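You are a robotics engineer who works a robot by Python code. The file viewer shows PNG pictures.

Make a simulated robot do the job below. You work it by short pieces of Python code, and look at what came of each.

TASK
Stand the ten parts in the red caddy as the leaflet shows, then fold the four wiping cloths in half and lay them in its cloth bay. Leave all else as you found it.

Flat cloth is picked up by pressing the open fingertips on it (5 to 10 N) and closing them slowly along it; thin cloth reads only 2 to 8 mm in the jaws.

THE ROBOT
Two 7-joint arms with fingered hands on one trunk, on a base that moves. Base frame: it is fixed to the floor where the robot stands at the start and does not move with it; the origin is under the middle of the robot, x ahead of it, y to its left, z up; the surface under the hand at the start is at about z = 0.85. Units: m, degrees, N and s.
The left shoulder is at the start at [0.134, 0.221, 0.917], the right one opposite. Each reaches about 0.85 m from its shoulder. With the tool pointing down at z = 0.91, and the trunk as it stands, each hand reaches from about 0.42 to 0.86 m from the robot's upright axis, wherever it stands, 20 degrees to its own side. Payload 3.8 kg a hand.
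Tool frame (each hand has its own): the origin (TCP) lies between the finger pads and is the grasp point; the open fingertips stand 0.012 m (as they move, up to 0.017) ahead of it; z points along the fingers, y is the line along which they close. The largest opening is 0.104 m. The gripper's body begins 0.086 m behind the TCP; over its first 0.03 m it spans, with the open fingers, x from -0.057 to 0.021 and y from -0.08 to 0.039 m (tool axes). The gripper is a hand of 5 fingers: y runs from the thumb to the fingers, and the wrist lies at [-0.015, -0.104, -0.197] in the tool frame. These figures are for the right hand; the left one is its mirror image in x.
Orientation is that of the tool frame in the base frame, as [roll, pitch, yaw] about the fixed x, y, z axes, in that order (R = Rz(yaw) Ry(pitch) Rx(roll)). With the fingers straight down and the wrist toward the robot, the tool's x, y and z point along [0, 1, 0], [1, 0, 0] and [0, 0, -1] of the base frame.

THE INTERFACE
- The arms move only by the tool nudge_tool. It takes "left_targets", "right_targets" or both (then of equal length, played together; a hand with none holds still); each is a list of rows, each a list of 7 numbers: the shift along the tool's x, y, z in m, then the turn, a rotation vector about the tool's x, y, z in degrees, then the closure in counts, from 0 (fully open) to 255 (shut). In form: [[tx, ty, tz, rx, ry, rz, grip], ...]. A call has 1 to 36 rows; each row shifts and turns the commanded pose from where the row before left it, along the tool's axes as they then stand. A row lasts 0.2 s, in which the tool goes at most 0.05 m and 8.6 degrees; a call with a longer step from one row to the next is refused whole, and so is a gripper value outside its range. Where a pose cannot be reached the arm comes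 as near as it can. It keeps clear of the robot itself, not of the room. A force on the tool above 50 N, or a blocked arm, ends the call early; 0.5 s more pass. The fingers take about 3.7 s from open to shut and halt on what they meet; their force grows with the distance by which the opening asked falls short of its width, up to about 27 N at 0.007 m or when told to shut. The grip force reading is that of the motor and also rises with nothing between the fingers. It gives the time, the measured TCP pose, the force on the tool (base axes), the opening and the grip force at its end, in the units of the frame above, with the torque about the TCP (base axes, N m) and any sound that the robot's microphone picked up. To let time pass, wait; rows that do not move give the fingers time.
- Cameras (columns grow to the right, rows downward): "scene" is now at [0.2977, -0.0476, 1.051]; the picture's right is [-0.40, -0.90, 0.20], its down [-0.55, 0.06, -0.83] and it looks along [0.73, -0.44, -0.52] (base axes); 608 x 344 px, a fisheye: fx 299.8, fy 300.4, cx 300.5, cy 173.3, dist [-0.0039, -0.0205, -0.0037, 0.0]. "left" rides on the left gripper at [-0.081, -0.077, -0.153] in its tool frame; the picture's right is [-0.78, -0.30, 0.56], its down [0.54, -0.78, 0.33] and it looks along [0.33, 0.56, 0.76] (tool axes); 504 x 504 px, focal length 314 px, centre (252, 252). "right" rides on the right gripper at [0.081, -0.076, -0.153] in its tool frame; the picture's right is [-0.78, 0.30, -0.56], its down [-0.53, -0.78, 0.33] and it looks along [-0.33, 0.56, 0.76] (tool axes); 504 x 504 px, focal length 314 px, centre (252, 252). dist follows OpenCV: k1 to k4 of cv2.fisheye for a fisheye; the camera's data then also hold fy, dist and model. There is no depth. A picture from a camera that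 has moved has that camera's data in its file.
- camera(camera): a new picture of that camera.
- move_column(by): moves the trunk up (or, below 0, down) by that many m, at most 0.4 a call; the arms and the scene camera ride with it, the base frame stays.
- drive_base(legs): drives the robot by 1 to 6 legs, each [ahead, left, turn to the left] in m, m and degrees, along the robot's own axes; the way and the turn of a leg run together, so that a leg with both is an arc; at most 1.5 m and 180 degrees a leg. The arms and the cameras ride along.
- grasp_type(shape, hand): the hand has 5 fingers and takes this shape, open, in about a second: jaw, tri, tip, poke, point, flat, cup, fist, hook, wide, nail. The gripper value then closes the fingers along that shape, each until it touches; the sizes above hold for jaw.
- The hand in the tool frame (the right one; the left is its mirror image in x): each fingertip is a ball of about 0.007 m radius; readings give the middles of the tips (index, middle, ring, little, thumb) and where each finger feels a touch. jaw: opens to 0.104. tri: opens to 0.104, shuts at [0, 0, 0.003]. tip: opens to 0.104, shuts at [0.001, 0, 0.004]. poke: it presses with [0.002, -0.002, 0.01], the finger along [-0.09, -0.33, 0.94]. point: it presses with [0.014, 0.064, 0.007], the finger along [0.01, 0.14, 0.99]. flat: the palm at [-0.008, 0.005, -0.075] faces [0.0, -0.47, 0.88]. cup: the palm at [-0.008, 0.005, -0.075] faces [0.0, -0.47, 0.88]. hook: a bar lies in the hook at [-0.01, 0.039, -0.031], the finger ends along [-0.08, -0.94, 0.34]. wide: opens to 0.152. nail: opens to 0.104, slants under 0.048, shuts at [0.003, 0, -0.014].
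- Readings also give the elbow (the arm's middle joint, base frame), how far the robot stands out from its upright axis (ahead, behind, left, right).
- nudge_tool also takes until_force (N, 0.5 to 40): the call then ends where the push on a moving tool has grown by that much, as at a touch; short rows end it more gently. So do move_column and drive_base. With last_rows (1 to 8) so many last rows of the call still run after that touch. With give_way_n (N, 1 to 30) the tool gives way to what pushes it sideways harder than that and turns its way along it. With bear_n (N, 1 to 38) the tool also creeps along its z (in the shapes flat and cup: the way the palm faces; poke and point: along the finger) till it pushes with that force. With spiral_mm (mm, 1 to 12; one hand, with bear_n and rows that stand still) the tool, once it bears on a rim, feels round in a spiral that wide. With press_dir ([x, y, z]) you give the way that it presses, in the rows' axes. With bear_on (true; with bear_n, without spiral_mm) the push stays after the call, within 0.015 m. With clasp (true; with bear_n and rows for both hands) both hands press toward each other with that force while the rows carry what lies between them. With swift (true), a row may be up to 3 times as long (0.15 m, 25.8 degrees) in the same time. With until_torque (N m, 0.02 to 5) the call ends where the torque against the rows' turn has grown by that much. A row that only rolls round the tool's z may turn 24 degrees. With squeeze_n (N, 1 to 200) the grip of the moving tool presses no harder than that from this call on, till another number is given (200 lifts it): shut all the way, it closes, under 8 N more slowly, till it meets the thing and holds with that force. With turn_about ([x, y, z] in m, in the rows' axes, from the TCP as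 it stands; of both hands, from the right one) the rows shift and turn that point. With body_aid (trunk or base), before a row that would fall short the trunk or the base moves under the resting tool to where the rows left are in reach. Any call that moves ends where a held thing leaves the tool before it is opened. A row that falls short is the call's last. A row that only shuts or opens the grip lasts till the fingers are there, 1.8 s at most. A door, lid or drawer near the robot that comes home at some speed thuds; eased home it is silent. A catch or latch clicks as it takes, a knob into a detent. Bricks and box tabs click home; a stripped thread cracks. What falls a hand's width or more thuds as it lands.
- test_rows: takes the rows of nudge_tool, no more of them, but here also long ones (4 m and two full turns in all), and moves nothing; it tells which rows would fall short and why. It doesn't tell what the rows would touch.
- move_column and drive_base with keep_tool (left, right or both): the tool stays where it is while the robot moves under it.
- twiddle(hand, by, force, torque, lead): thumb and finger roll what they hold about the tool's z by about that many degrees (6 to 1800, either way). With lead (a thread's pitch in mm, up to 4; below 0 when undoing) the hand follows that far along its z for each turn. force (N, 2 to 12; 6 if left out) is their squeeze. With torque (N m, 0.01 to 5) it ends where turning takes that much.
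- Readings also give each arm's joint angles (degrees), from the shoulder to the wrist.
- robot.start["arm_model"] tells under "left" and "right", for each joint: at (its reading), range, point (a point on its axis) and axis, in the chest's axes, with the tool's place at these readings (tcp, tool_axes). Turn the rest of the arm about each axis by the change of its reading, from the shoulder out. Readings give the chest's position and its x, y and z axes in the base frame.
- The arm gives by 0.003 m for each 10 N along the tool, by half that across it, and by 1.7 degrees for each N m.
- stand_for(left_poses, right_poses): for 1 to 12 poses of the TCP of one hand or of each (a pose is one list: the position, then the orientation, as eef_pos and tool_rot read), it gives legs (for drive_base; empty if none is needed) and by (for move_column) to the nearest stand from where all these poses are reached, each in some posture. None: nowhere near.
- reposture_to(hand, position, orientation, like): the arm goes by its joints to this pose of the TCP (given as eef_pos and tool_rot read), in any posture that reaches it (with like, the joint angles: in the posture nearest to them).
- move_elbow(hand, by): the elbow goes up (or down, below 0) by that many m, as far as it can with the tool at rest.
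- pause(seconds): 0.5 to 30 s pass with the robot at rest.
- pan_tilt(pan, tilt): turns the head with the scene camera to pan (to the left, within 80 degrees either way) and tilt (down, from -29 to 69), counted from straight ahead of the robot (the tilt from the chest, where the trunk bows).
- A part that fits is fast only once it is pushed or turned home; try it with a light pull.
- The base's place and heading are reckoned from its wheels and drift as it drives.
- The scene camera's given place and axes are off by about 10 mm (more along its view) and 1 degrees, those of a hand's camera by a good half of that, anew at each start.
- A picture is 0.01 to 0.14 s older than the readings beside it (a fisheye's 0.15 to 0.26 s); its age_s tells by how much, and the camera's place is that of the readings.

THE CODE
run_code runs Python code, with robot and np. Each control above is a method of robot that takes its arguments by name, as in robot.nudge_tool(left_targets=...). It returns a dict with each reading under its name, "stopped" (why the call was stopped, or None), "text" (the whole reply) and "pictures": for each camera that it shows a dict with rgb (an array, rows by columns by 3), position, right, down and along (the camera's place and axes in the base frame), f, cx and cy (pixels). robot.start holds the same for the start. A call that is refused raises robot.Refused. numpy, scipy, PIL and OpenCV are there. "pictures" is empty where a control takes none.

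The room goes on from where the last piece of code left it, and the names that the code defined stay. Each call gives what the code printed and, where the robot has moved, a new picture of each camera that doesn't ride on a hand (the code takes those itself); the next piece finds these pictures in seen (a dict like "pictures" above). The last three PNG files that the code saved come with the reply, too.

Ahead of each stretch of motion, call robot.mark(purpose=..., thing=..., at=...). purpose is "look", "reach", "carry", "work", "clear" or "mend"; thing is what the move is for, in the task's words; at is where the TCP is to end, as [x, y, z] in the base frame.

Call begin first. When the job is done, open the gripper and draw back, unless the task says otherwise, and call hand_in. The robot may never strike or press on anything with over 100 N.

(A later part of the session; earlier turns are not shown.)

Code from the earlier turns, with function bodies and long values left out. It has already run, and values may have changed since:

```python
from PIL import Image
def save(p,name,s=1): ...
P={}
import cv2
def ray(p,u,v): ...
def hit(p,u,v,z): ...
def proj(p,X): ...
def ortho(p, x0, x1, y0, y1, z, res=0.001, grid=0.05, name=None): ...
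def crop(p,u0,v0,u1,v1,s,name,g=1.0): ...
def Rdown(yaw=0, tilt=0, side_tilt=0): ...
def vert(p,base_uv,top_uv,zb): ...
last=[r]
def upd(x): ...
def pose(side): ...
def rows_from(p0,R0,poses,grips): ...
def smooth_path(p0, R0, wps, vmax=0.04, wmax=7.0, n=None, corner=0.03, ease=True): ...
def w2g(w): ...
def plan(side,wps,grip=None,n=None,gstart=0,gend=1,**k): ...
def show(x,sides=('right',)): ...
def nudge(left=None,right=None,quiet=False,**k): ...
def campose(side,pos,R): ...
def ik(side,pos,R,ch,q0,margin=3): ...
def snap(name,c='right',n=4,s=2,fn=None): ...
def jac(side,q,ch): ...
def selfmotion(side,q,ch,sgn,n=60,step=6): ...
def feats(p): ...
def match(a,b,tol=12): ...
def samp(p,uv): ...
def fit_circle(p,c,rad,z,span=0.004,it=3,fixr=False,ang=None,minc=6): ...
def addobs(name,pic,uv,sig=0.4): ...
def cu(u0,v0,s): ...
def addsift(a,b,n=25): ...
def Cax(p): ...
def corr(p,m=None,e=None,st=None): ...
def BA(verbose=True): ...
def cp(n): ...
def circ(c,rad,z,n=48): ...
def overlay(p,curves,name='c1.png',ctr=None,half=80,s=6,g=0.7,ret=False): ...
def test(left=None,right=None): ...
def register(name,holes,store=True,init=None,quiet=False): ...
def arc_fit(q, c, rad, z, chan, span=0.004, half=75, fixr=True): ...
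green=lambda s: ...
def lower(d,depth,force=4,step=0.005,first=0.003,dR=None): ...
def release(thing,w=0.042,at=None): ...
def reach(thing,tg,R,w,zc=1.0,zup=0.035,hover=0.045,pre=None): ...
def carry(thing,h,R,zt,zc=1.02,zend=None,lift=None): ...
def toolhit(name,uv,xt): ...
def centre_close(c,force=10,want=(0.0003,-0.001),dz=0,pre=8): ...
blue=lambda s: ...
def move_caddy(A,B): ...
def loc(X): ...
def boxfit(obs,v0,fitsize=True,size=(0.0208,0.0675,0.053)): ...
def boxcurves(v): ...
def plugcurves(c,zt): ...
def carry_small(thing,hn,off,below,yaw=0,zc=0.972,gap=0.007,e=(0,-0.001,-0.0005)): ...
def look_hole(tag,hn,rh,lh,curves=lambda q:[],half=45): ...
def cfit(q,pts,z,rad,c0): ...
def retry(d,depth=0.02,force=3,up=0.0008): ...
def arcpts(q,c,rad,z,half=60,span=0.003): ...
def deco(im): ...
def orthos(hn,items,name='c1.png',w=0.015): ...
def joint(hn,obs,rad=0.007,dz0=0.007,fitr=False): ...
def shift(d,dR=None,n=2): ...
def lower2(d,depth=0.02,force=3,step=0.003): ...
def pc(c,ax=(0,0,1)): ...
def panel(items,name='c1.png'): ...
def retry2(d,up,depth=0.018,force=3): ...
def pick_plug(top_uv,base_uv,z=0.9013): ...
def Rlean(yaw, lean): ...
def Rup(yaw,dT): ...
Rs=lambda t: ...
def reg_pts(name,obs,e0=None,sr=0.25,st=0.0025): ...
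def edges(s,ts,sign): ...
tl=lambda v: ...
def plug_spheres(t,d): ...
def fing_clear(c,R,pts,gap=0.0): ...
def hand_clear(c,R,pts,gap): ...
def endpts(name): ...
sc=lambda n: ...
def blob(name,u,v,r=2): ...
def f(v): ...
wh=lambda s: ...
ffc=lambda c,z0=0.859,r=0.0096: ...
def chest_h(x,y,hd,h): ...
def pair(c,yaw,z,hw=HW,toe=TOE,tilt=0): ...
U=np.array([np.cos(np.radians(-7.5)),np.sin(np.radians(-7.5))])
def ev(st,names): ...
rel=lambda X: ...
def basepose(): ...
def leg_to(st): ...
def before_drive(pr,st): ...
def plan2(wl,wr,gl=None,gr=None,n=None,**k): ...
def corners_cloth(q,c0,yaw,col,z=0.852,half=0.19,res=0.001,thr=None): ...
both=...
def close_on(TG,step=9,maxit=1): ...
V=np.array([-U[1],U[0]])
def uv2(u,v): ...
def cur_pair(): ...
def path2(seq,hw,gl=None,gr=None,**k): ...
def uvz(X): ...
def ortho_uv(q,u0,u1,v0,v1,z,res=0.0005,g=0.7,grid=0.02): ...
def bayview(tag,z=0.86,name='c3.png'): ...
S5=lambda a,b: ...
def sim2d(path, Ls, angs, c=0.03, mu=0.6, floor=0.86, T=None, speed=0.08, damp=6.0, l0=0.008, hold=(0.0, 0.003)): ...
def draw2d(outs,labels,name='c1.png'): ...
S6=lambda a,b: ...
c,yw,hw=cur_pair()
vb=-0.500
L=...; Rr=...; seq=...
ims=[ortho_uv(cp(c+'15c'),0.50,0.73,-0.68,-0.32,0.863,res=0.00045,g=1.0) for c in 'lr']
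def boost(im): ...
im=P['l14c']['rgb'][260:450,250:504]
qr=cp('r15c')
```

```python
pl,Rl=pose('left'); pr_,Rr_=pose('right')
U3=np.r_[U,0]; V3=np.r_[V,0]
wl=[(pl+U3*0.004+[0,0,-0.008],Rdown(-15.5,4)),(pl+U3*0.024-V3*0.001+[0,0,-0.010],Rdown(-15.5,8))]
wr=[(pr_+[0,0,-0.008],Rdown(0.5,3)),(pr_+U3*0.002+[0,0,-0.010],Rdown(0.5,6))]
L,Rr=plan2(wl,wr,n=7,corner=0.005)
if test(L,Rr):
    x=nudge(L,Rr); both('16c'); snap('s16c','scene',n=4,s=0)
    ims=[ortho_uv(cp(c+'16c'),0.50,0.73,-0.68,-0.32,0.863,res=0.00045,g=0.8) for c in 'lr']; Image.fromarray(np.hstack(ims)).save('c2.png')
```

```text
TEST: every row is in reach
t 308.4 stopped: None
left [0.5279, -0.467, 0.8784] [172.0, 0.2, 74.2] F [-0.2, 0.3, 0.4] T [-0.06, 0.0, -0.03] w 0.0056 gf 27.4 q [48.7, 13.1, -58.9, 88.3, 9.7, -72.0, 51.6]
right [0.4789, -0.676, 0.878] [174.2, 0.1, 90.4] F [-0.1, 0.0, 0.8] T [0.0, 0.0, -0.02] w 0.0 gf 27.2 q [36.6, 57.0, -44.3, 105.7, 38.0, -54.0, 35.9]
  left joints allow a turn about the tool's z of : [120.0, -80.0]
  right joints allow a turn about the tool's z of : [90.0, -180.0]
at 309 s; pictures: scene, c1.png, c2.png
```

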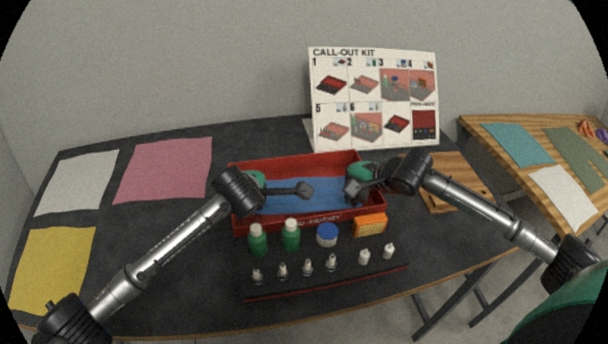

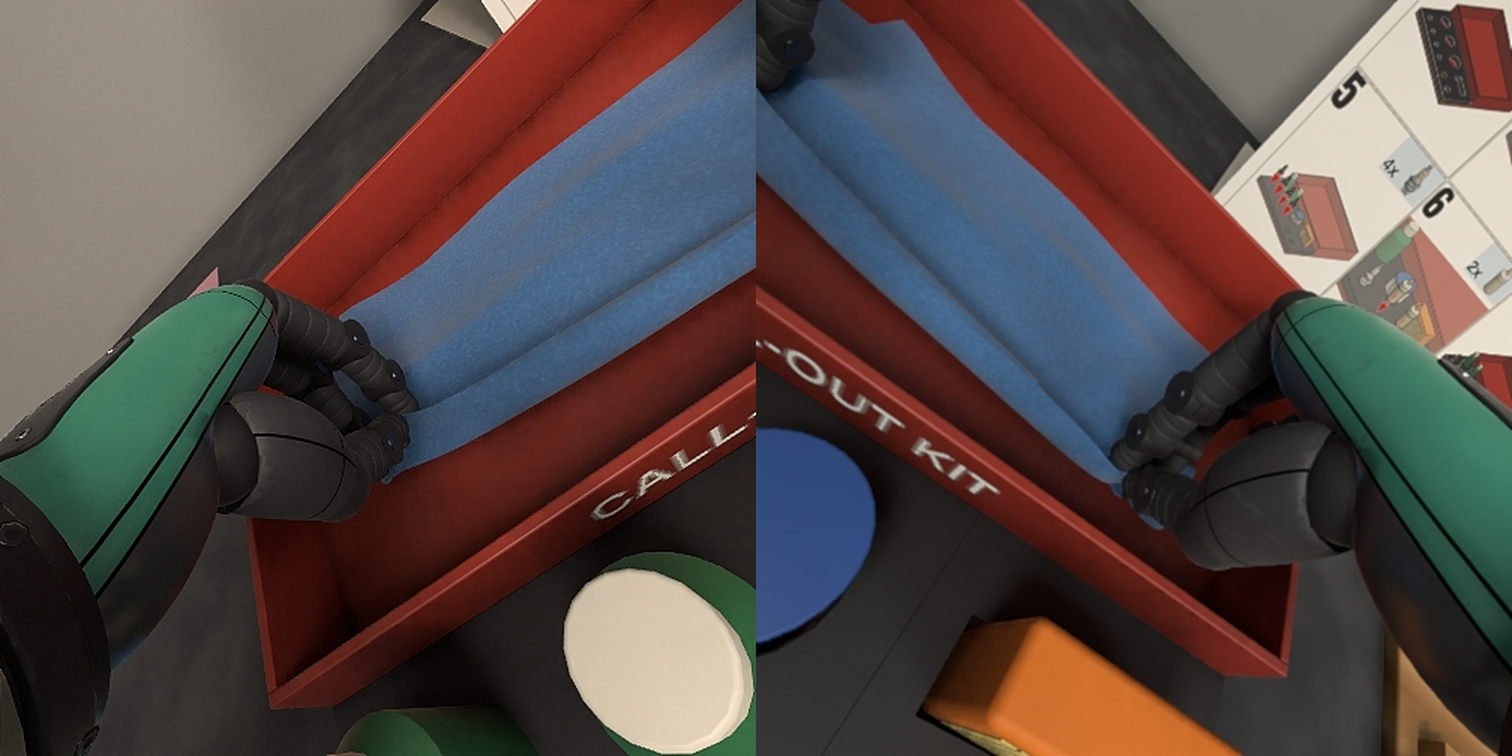

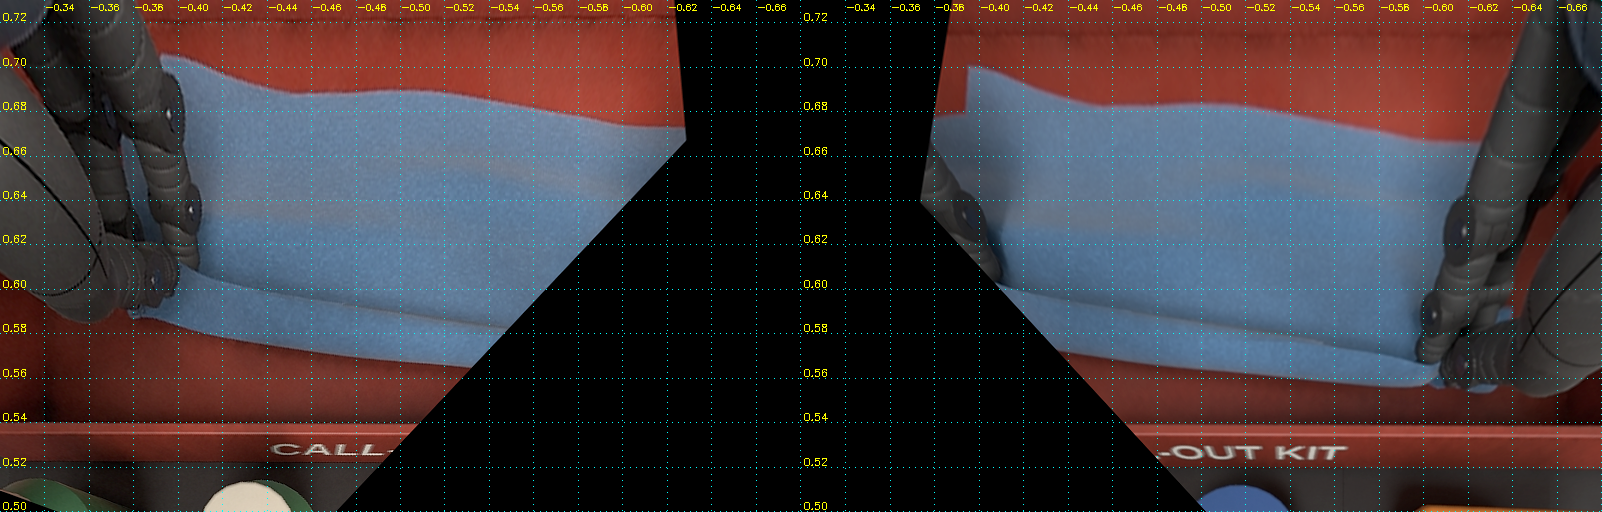

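```python
pl,Rl=pose('left'); pr_,Rr_=pose('right')
L,Rr=plan2([(pl+U3*0.028+V3*0.001,Rdown(-15.5,10))],[(pr_+U3*0.041+V3*0.002,Rdown(0.5,10))],n=7)
if test(L,Rr):
    x=nudge(L,Rr); both('17c')
    ims=[ortho_uv(cp(c+'17c'),0.53,0.76,-0.68,-0.32,0.863,res=0.00045,g=0.8) for c in 'lr']; Image.fromarray(np.hstack(ims)).save('c2.png')
```

```text
TEST: every row is in reach
t 310.3 stopped: None
left [0.5559, -0.4696, 0.8778] [170.2, -0.1, 74.5] F [0.1, 0.0, -0.1] T [-0.02, 0.01, -0.02] w 0.0056 gf 27.4 q [50.5, 11.2, -58.4, 82.3, 8.9, -67.8, 50.7]
right [0.5195, -0.6791, 0.8784] [170.0, -0.1, 90.4] F [-0.1, -0.1, -0.1] T [-0.01, -0.02, -0.04] w 0.0 gf 27.2 q [39.1, 51.7, -44.5, 98.2, 35.6, -49.8, 33.3]
  left joints allow a turn about the tool's z of : [110.0, -80.0]
  right joints allow a turn about the tool's z of : [170.0, -120.0]
at 310 s; pictures: scene, c1.png, c2.png
```

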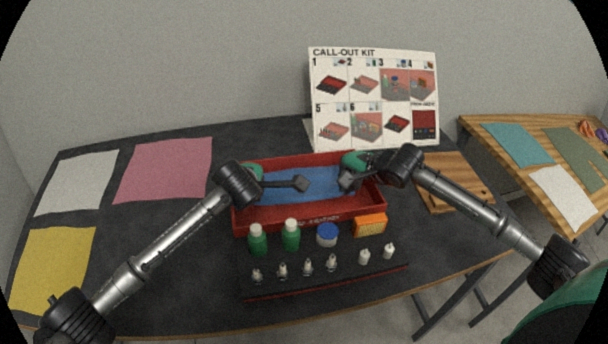

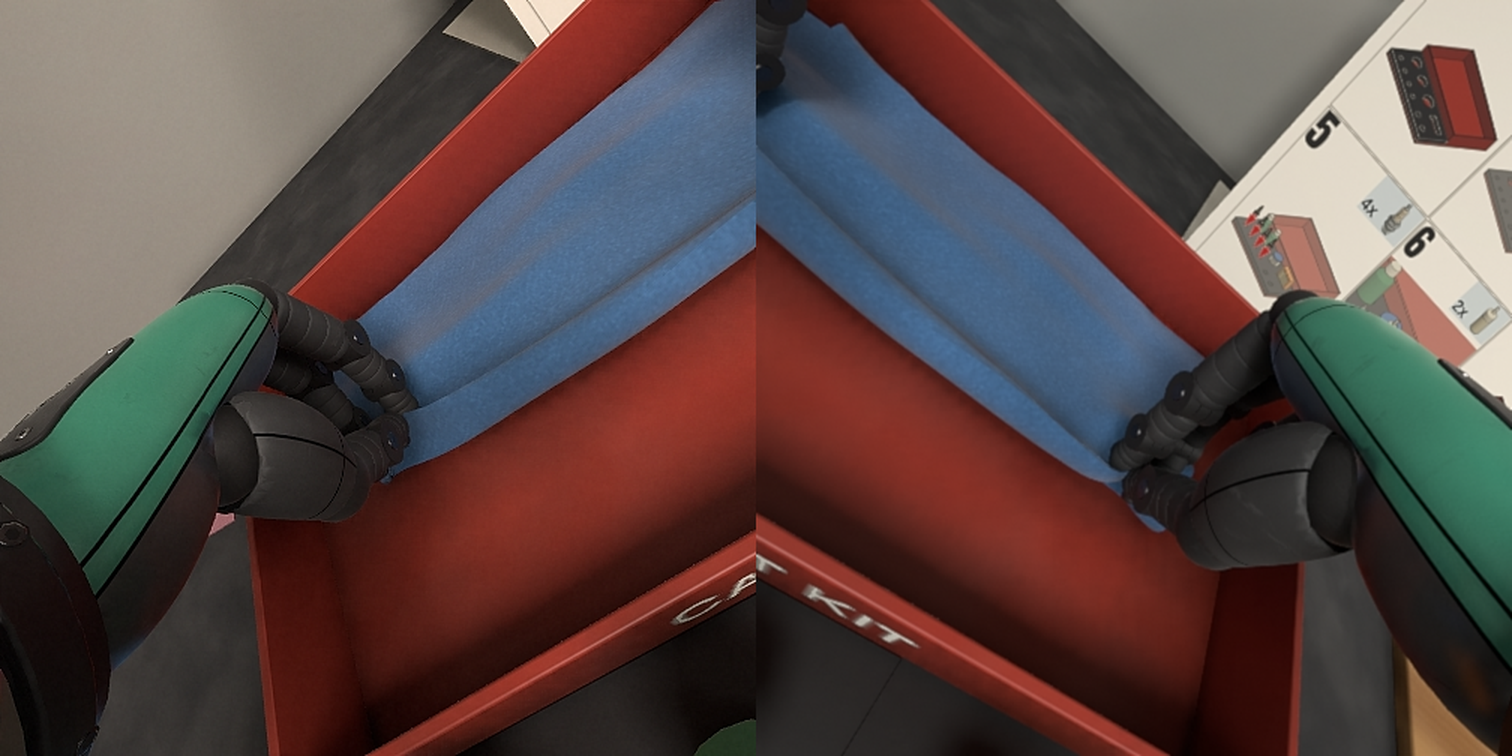

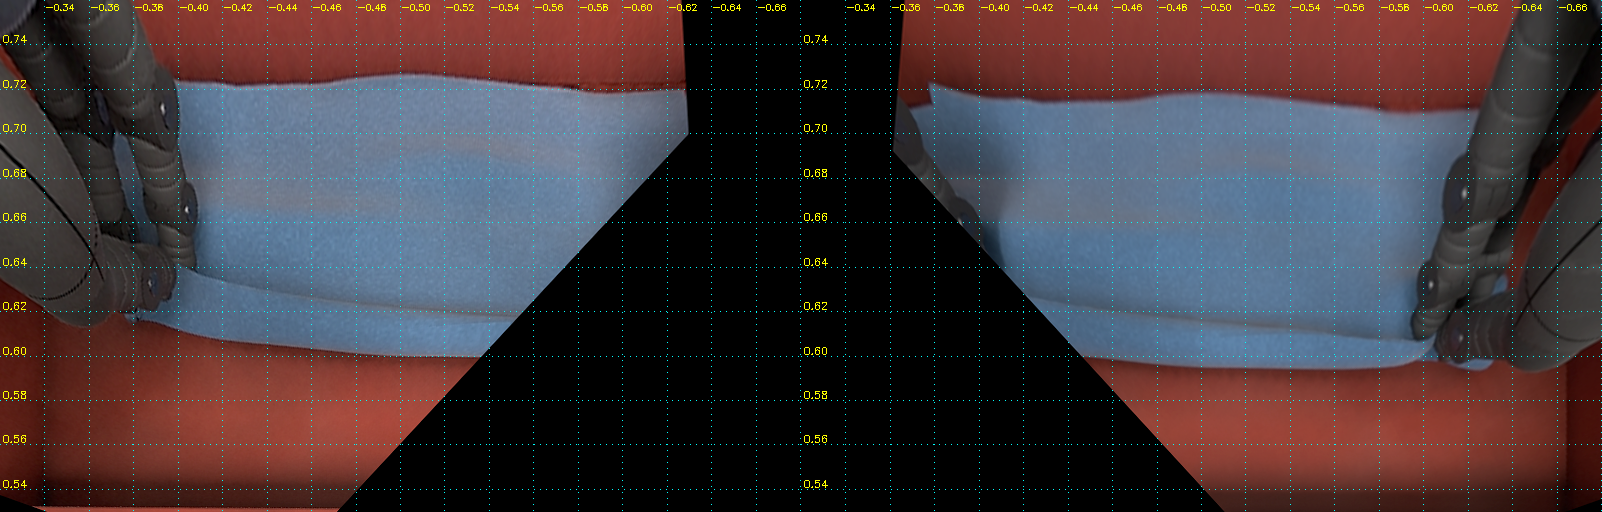

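```python
HW=0.099; TOE=11
def pair(c,yaw,z,hw=None,toe=None,tilt=0):
    hw=HW if hw is None else hw; toe=TOE if toe is None else toe
    v=np.array([-np.sin(np.radians(yaw)),np.cos(np.radians(yaw))]); c=np.array(c[:2])
    return {'left':(np.r_[c+v*hw,z],Rdown(yaw-toe,tilt)),'right':(np.r_[c-v*hw,z],Rdown(yaw+toe,tilt))}
def let_go(thing,w=0.036):
    rw={}
    robot.mark(purpose='clear',thing=thing,at=(pose('right')[0]+[0,0,0.06]).tolist())
    for s in ('left','right'):
        p0,R0=pose(s); dz=[0,0,0,0.001,0.003,0.007,0.014,0.026,0.042,0.055]; ws=[0.006,0.012,0.018,0.024,0.03,w,w,w,w,w]
        rw[s]=rows_from(p0,R0,[(p0+[0,0,z],R0) for z in dz],[w2g(v) for v in ws])
    return nudge(rw['left'],rw['right'])
x=let_go('blue wiping cloth'); print(x['left_fingertips'],x['right_fingertips']); both('18c')
ims=[ortho_uv(cp(c+'18c'),0.51,0.74,-0.68,-0.32,0.863,res=0.00045,g=0.8) for c in 'lr']; Image.fromarray(np.hstack(ims)).save('c2.png')
```

```text
t 313.8 stopped: None
left [0.5556, -0.4691, 0.9336] [170.2, 0.0, 74.6] F [0.1, 0.1, -0.3] T [-0.03, -0.01, -0.01] w 0.037 gf 0.0 q [53.8, 11.2, -55.4, 86.9, 12.1, -74.8, 48.0]
right [0.519, -0.6795, 0.933] [170.0, -0.1, 90.3] F [0.1, 0.0, -0.2] T [-0.02, -0.01, -0.03] w 0.0358 gf 0.1 q [42.9, 53.7, -42.1, 102.5, 40.3, -56.4, 32.1]
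  left joints allow a turn about the tool's z of : [110.0, -90.0]
  right joints allow a turn about the tool's z of : [160.0, -140.0]
[[-0.0085, 0.0251, 0.0031], [0.0081, 0.0246, 0.0038], [0.0251, -0.0066, -0.0564], [0.0362, -0.0083, -0.0623], [-0.0002, -0.0265, 0.0035]] [[0.0091, 0.0248, 0.0033], [-0.0091, 0.0254, 0.0042], [-0.025, -0.007, -0.0556], [-0.0359, -0.0095, -0.0611], [-0.001, -0.0248, 0.0026]]
at 314 s; pictures: scene, c1.png, c2.png
```

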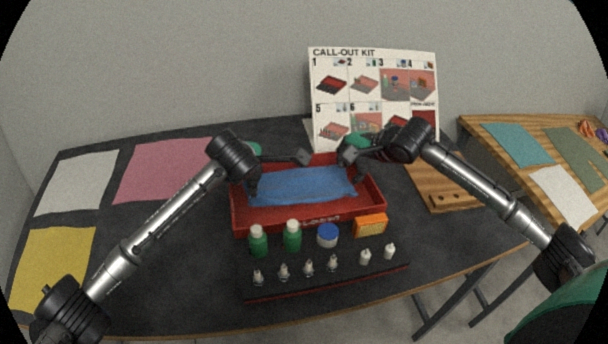

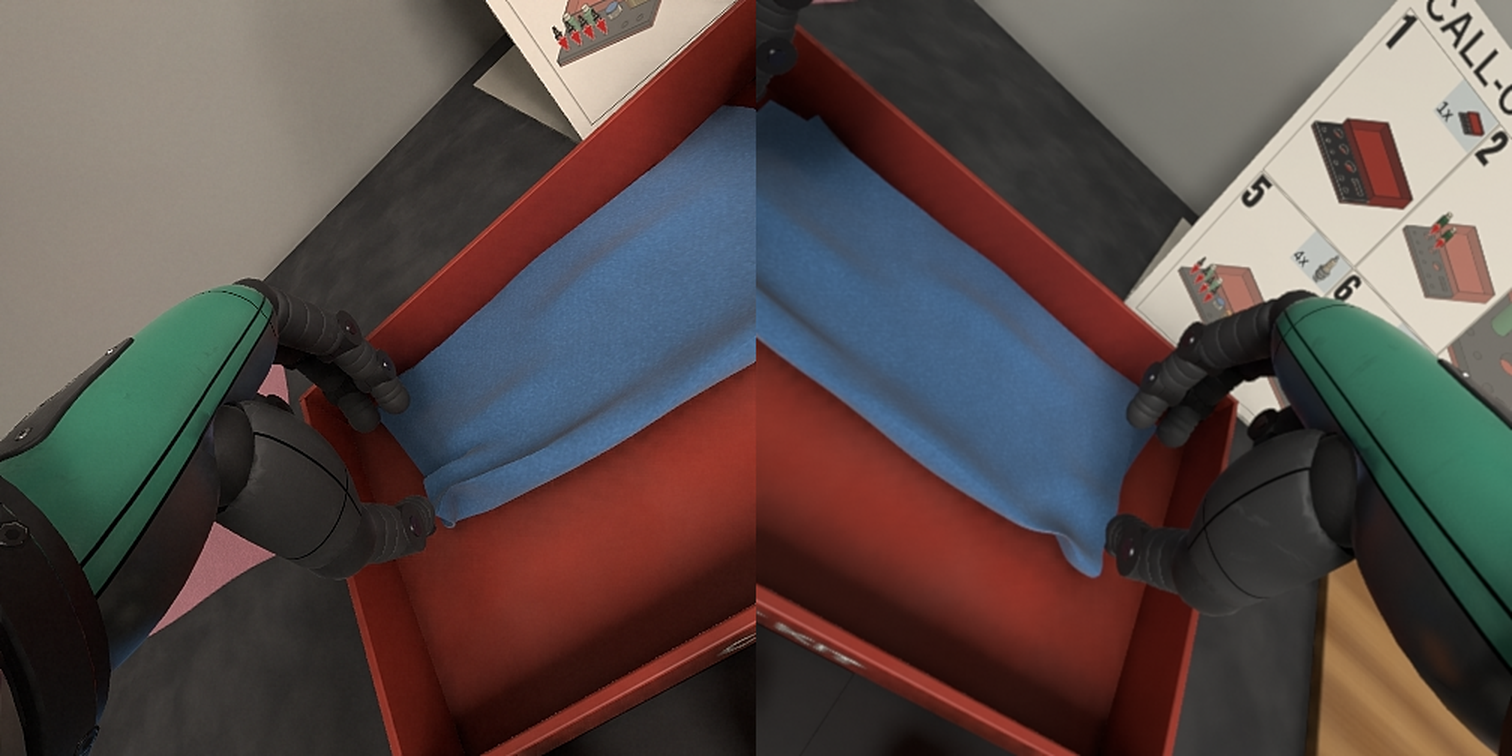

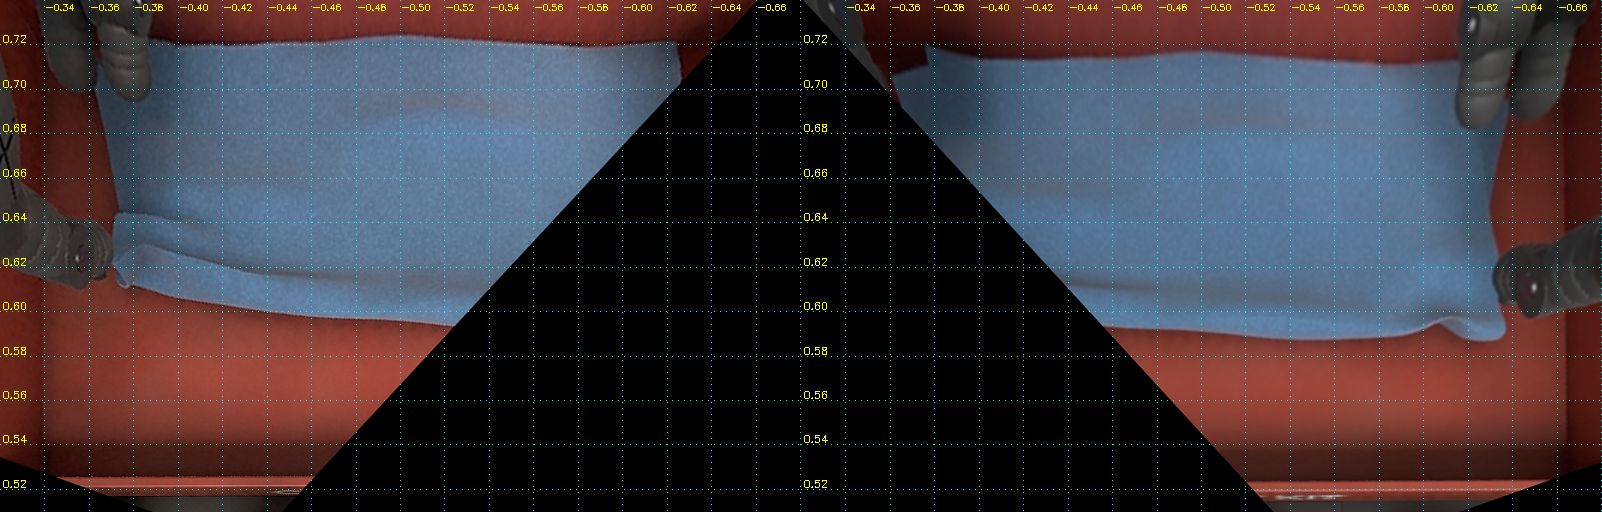

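```python
snap('s18c','scene',n=8,s=0); crop(P['s18c'],0,60,150,344,3,'c1.png',0.6)
qs=cp('s9c'); print([hit(qs,u/5,130+v/5,0).round(2) for u,v in [(125,235),(180,330)]])
ls=robot.start['pictures']['left']; print([hit(ls,u,v,0).round(2) for u,v in [(0,212),(60,232)]])
save(ls,'c2.png',2)
print('yel',corners_cloth(cp('s18c'),(0.49,0.075),-8,'yel')[0])
```

```text
[array([2.38, 1.56, 0.  ]), array([2.02, 1.25, 0.  ])]
[array([4.35, 3.72, 0.  ]), array([2.8 , 2.15, 0.  ])]
yel {'BL': array([0.659, 0.204]), 'BR': array([ 0.61, -0.06]), 'FL': array([0.408, 0.249]), 'FR': array([ 0.447, -0.035])}
at 314 s; pictures: c1.png, c2.png
```

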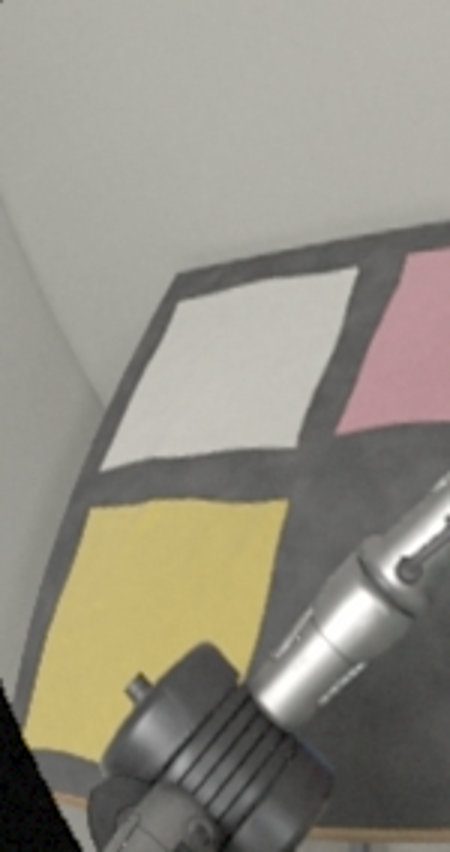

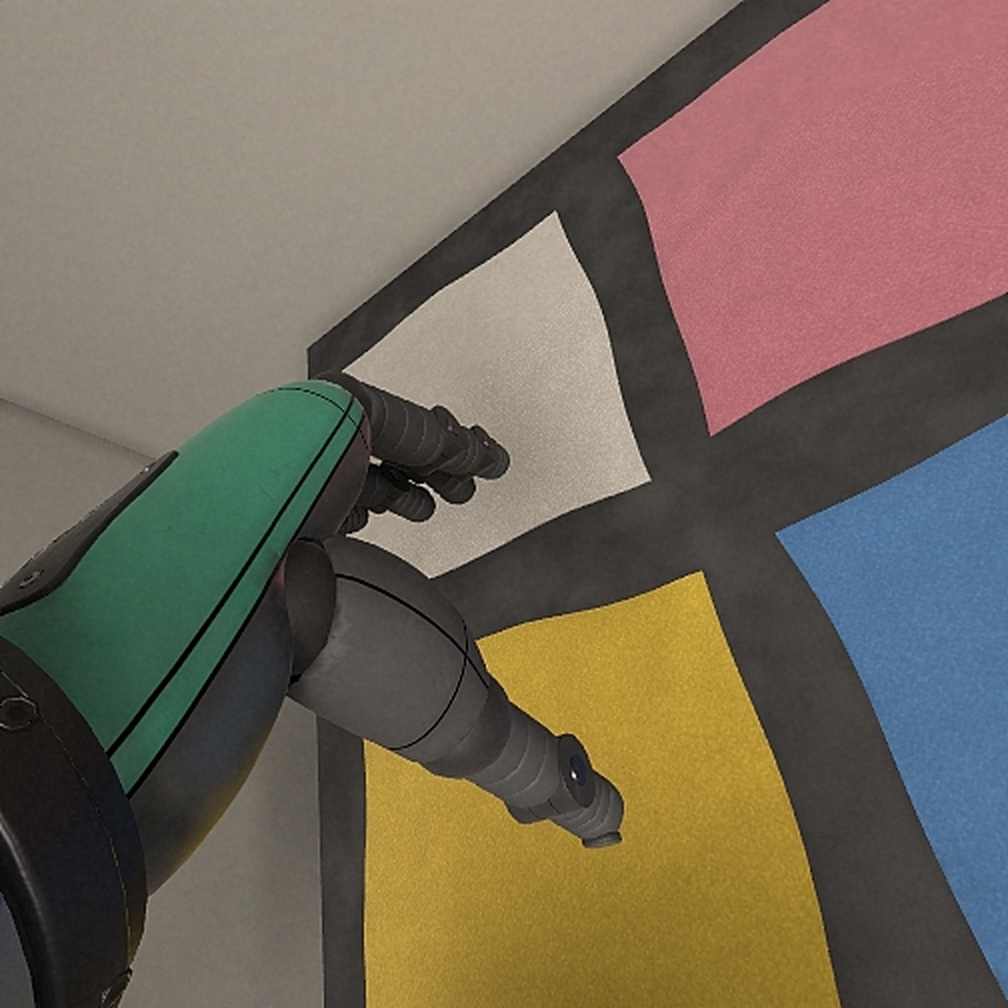

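```python
def vline(q,pts):
    o=np.array(q['position'])[:2]; ds=[ray(q,*p)[:2] for p in pts]; ds=[d/np.linalg.norm(d) for d in ds]; print(o.round(3),[round(np.degrees(np.arctan2(d[1],d[0])),2) for d in ds]); return o,np.mean(ds,0)
ls2=dict(ls); ls2['cam']='left'; ls2=corr(ls2)
A=[vline(cp('s18c'),[(2/3,60+200/3),(55/3,60+335/3),(100/3,60+405/3)]),vline(ls2,[(0,200),(38,213),(75,227)])]
for n in ('sW','r15c','r12c','r18c','r1c','r9c','l9c'):
    q=cp(n); c_=np.r_[uv2(1.0,0.58),0]; print(n,np.round(proj(q,[c_+[0,0,0.7],c_+[0,0,1.1]])).tolist())
crop(P['sW'],0,60,120,260,5,'c1.png',0.6)
M=np.array([A[0][1],-A[1][1]]).T; t=np.linalg.solve(M,A[1][0]-A[0][0]); X=A[0][0]+t[0]*A[0][1]; print(X,X@U,X@V)
for o,d in A:
    for uw in (0.98,1.0,1.05): t=(uw-o@U)/(d@U); print(uw,((o+t*d)@V).round(3),end=' | ')
    print()
```

```text
[ 0.089 -0.389] [np.float64(40.63), np.float64(41.19), np.float64(40.82)]
[ 0.479 -0.119] [np.float64(43.33), np.float64(43.04), np.float64(42.92)]
sW [[12.0, 188.0], [-21.0, 117.0]]
r15c [[-624.0, -790.0], [-10000.0, -10000.0]]
r12c [[-975.0, -394.0], [-2435.0, -2415.0]]
r18c [[-584.0, -516.0], [-2451.0, -3852.0]]
r1c [[-103.0, -208.0], [-289.0, -1076.0]]
r9c [[-160.0, -121.0], [-311.0, -726.0]]
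l9c [[112.0, 358.0], [-67.0, 316.0]]
[1.436  0.7767] 1.3223015701099368 0.9575291900008785
0.98 0.572 | 1.0 0.595 | 1.05 0.651 | 
0.98 0.541 | 1.0 0.565 | 1.05 0.626 |
at 314 s; pictures: c1.png
```

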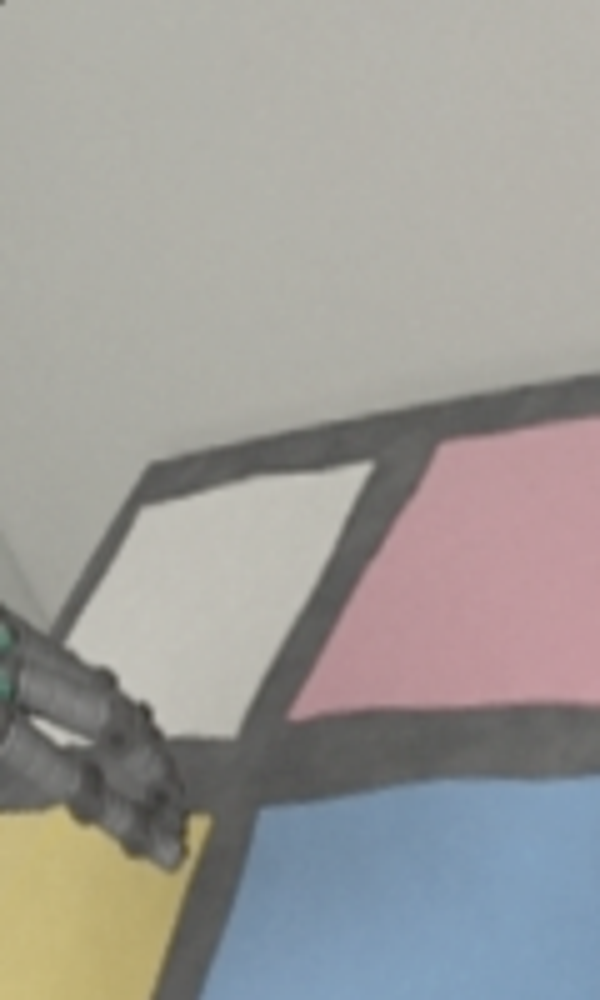

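```python
A.append(vline(cp('sW'),[(0,60+538/5),(25/5,60+580/5),(48/5,60+620/5)]))
for i,j in ((0,2),(1,2)):
    M=np.array([A[i][1],-A[j][1]]).T; t=np.linalg.solve(M,A[j][0]-A[i][0]); X=A[i][0]+t[0]*A[i][1]; print(X.round(3),'u,v',(X@U).round(3),(X@V).round(3))
print('table BL',uvz(hit(cp('s18c'),178/3,60+272/3,0.85)),uvz(hit(ls2,154,174.5,0.85)))
save(P['l9c'],'c1.png',2)
```

```text
[ 0.049 -0.61 ] [np.float64(46.12), np.float64(45.99), np.float64(45.94)]
[1.144 0.524] u,v 1.066 0.669
[0.94  0.313] u,v 0.891 0.433
table BL [1.0194 0.3321 0.85  ] [1.0048 0.3121 0.85  ]
at 314 s; pictures: c1.png
```

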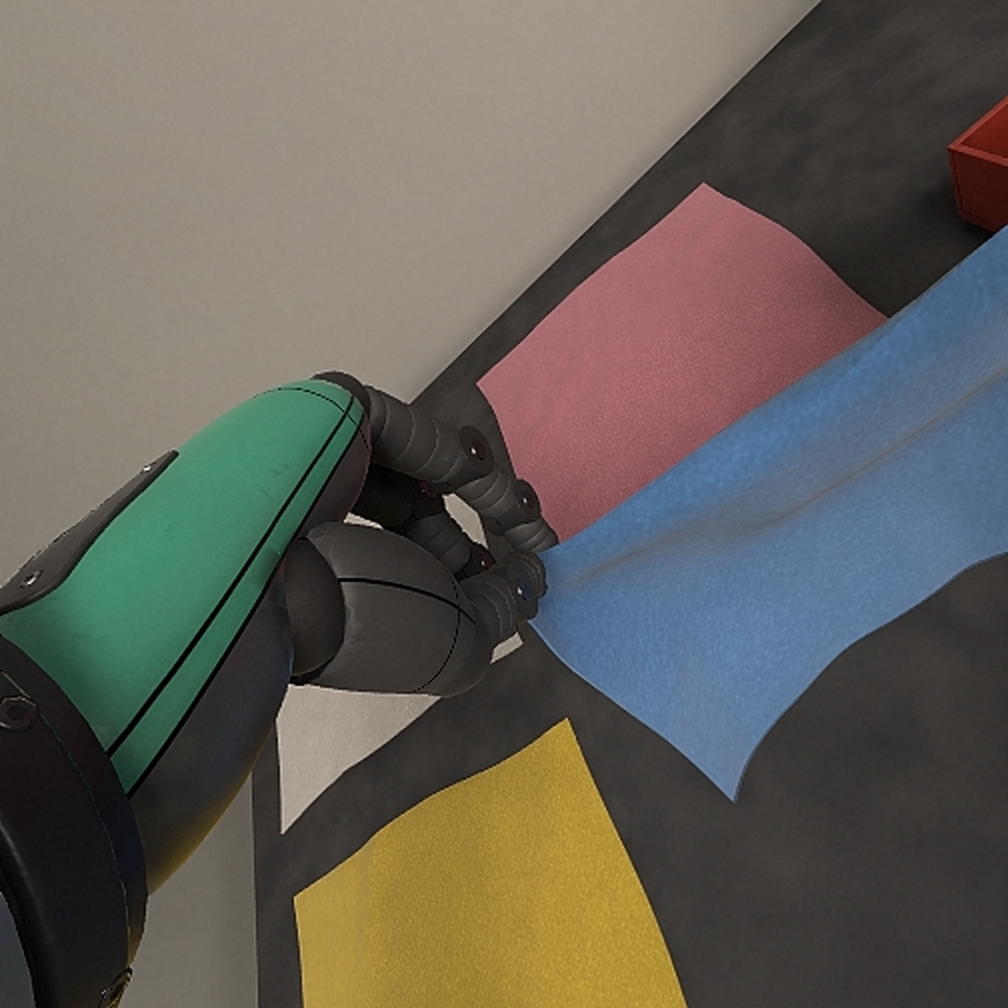

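```python
stC=(*uv2(0.018,-0.07),-7.5); cY=(0.504,0.087); yY=-9
pre=before_drive(pair(cY,yY,1.0),stC); print(pre['left'][0],pre['right'][0],leg_to(stC))
pl,Rl=pose('left'); pr_,Rr_=pose('right')
L,Rr=plan2([(pl+[0,0.01,0.05],Rl),pre['left']],[(pr_+[0,0.01,0.05],Rr_),pre['right']],gl=w2g(0.046),gr=w2g(0.046),corner=0.02); print(len(L))
if test(L,Rr):
    robot.mark(purpose='reach',thing='yellow wiping cloth',at=pair(cY,yY,0.862)['right'][0].tolist())
    x=nudge(L,Rr); print(x['stands out']); snap('s19c','scene',n=4,s=0); crop(P['s19c'],190,110,420,270,6,'c2.png',0.7)
    if x['stands out'][2]<0.59:
        x=upd(robot.drive_base(legs=[leg_to(stC)])); show(x,('left','right')); print(basepose(),x['stands out'])
        both('20c'); snap('s20c','scene',n=6,s=0)
        for n in ('l20c','r20c','s20c'): print(n,corners_cloth(cp(n),cY,yY,'yel')[0])
        Image.fromarray(np.hstack([ortho(cp(n),0.31,0.71,-0.11,0.29,0.852,res=0.0008) for n in ('l20c','r20c','s20c')])).save('c3.png')
```

```text
[ 0.4855 -0.1024  1.    ] [ 0.4538 -0.2978  1.    ] [-0.0031367642361759735, 0.28745970937521814, 0.20000000000000018]
15
TEST: every row is in reach
t 317.2 stopped: None
left [0.4844, -0.103, 1.0003] [179.7, -0.1, 69.8] F [-0.1, 0.3, -0.2] T [-0.05, -0.01, -0.02] w 0.0454 gf 0.0 q [22.5, 76.8, -14.9, 118.9, 67.6, -64.0, 21.4]
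right [0.4523, -0.2978, 0.9992] [179.9, 0.1, 91.7] F [0.2, -0.1, -0.2] T [0.01, 0.0, 0.0] w 0.0459 gf 0.0 q [63.5, 1.9, -63.7, 96.6, 23.6, -99.0, 60.1]
  left joints allow a turn about the tool's z of : [180.0, -150.0]
  right joints allow a turn about the tool's z of : [30.0, -140.0]
[0.54, 0.33, 0.58, 0.32]
t 320.0 stopped: None
left [0.5182, 0.1792, 0.9997] [179.7, -0.1, 70.1] F [0.0, 0.0, -0.3] T [-0.02, -0.01, 0.01] w 0.0454 gf 0.1 q [22.4, 76.9, -14.9, 119.0, 67.5, -64.0, 21.5]
right [0.4873, -0.0156, 0.9991] [179.9, 0.0, 92.0] F [0.1, 0.1, -0.3] T [-0.01, -0.01, -0.01] w 0.0459 gf 0.1 q [63.4, 2.0, -63.6, 96.7, 23.6, -99.0, 60.1]
[ 0.0088 -0.0794 -7.5   ] [0.54, 0.33, 0.58, 0.34]
l20c {'BL': array([0.646, 0.195]), 'BR': array([ 0.613, -0.063]), 'FL': array([0.407, 0.24 ]), 'FR': array([ 0.534, -0.049])}
r20c {'BL': array([0.653, 0.193]), 'BR': array([ 0.609, -0.062]), 'FL': array([0.565, 0.202]), 'FR': array([ 0.361, -0.015])}
s20c {'BL': array([0.66 , 0.195]), 'BR': array([ 0.611, -0.061]), 'FL': array([0.4  , 0.244]), 'FR': array([ 0.352, -0.013])}
at 320 s; pictures: scene, c2.png, c1.png, c3.png
```

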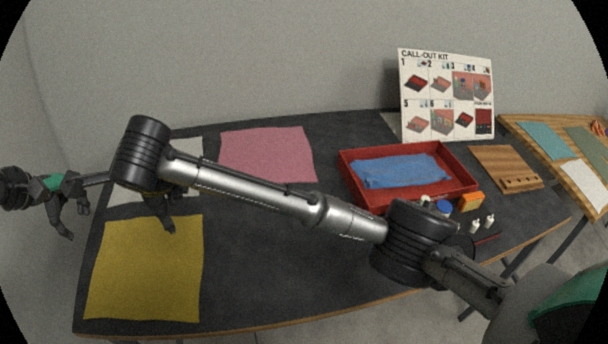

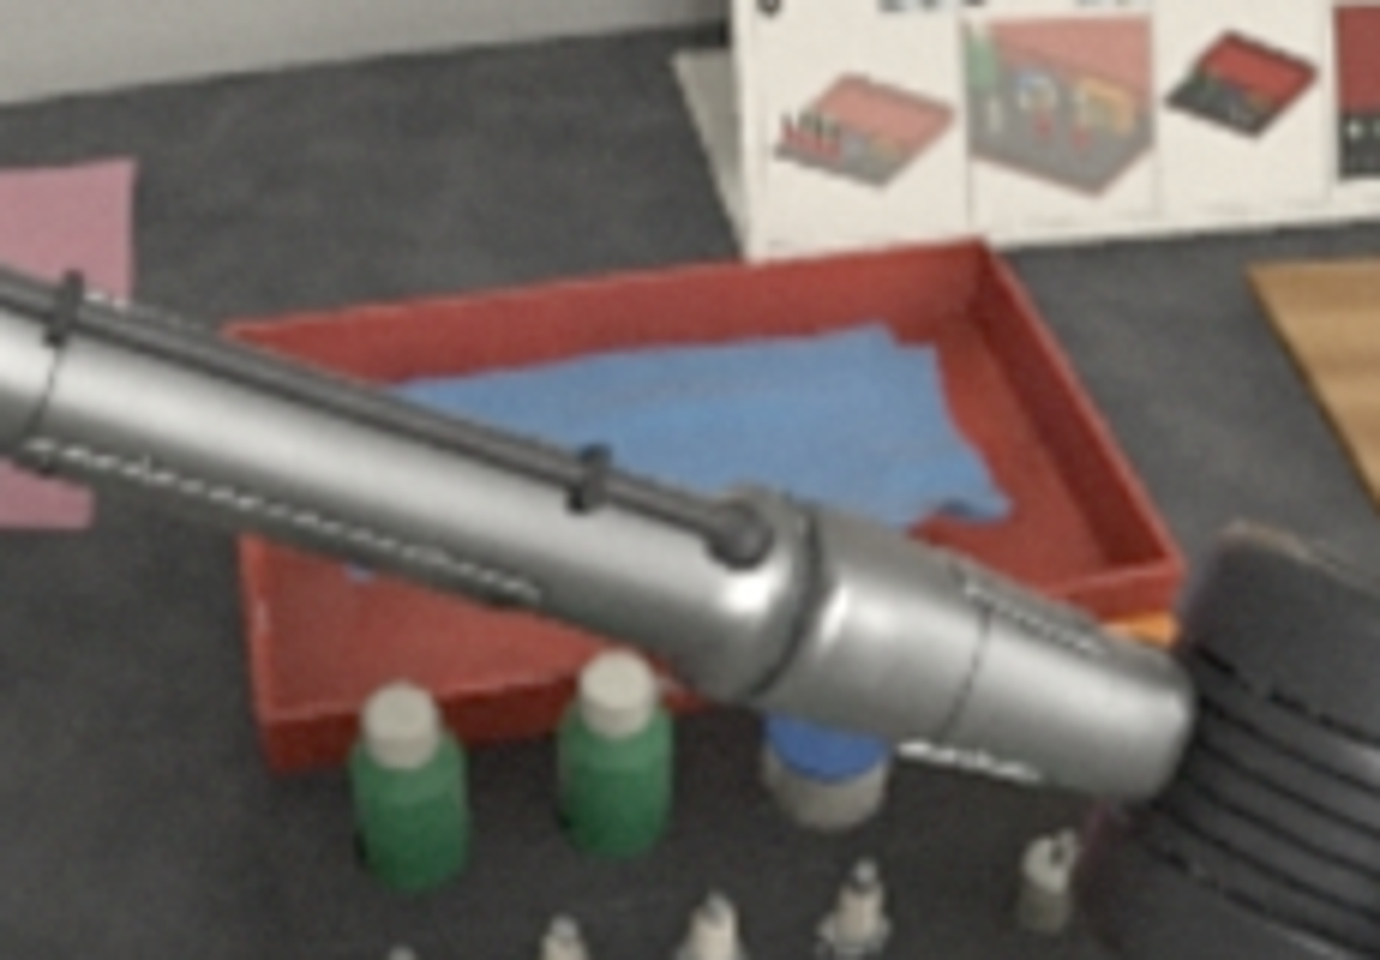

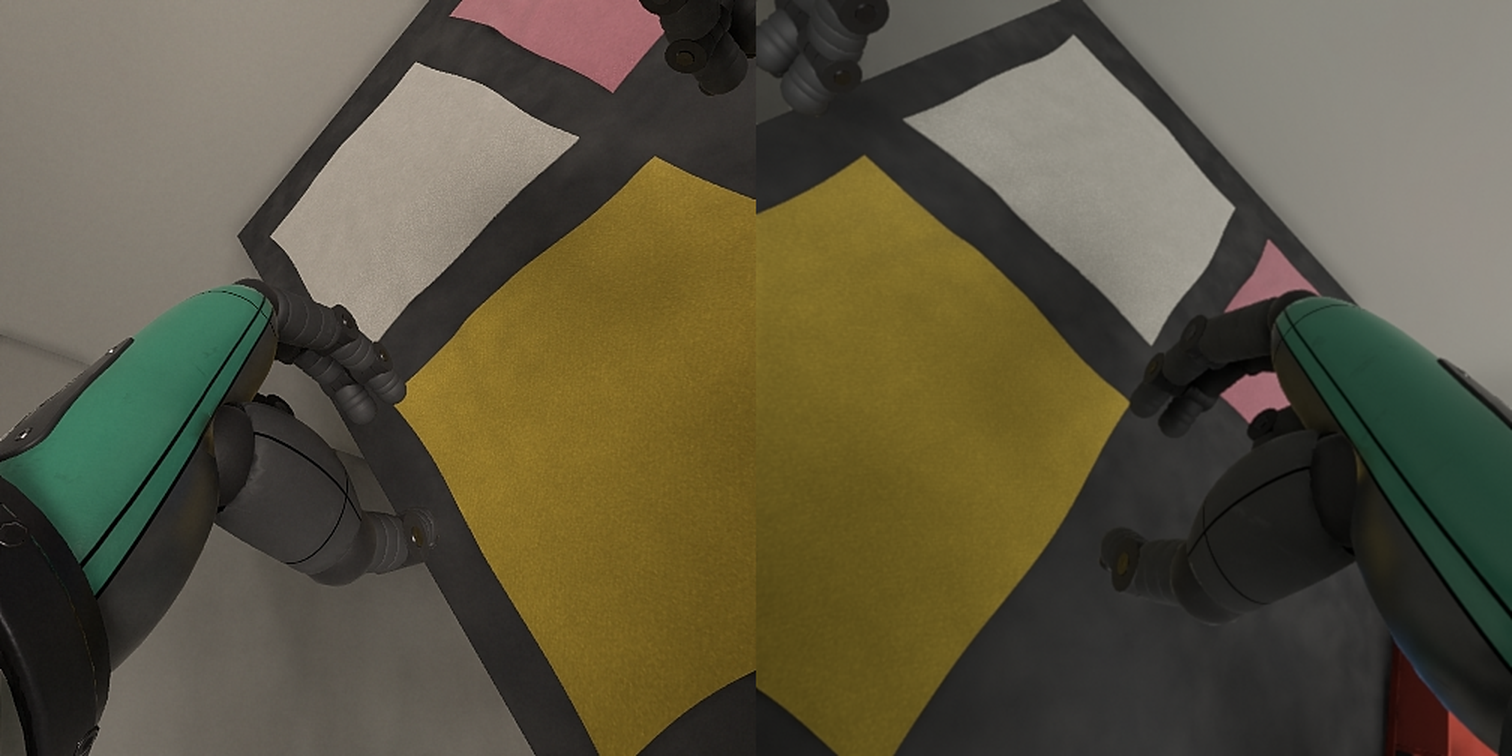

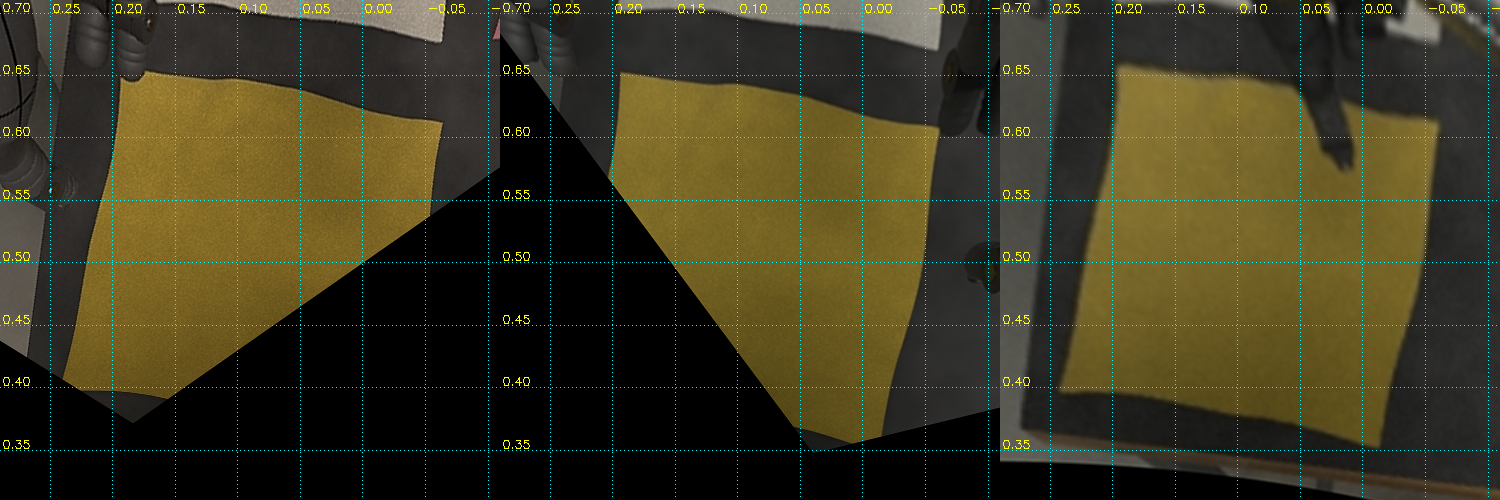

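```python
import inspect
both('y0')
snap('sy0','scene',n=3,s=2,fn='c2.png')
print(cur_pair(),basepose())
for s in ('left','right'): print(s,pose(s)[0],last[0][s+'_tool_rot'],last[0][s+'_ft_force'],last[0][s+'_fingertips'])
```

```text
(array([0.5028, 0.0818, 0.9994]), np.float64(-9.01340222273225), np.float64(0.09861775955678571)) [ 0.0088 -0.0794 -7.5   ]
left [0.5182 0.1792 0.9997] [179.7, -0.1, 70.1] [0.0, 0.0, -0.3] [[-0.0086, 0.03, 0.0046], [0.0084, 0.0295, 0.0043], [0.0251, -0.0066, -0.0564], [0.0362, -0.0083, -0.0623], [-0.0006, -0.0295, 0.0031]]
right [ 0.4873 -0.0156  0.9991] [179.9, 0.0, 92.0] [0.1, 0.1, -0.3] [[0.0092, 0.0298, 0.0037], [-0.0093, 0.0298, 0.0037], [-0.025, -0.007, -0.0556], [-0.0359, -0.0095, -0.0611], [-0.0003, -0.031, 0.0029]]
at 320 s; pictures: c1.png, c2.png
```

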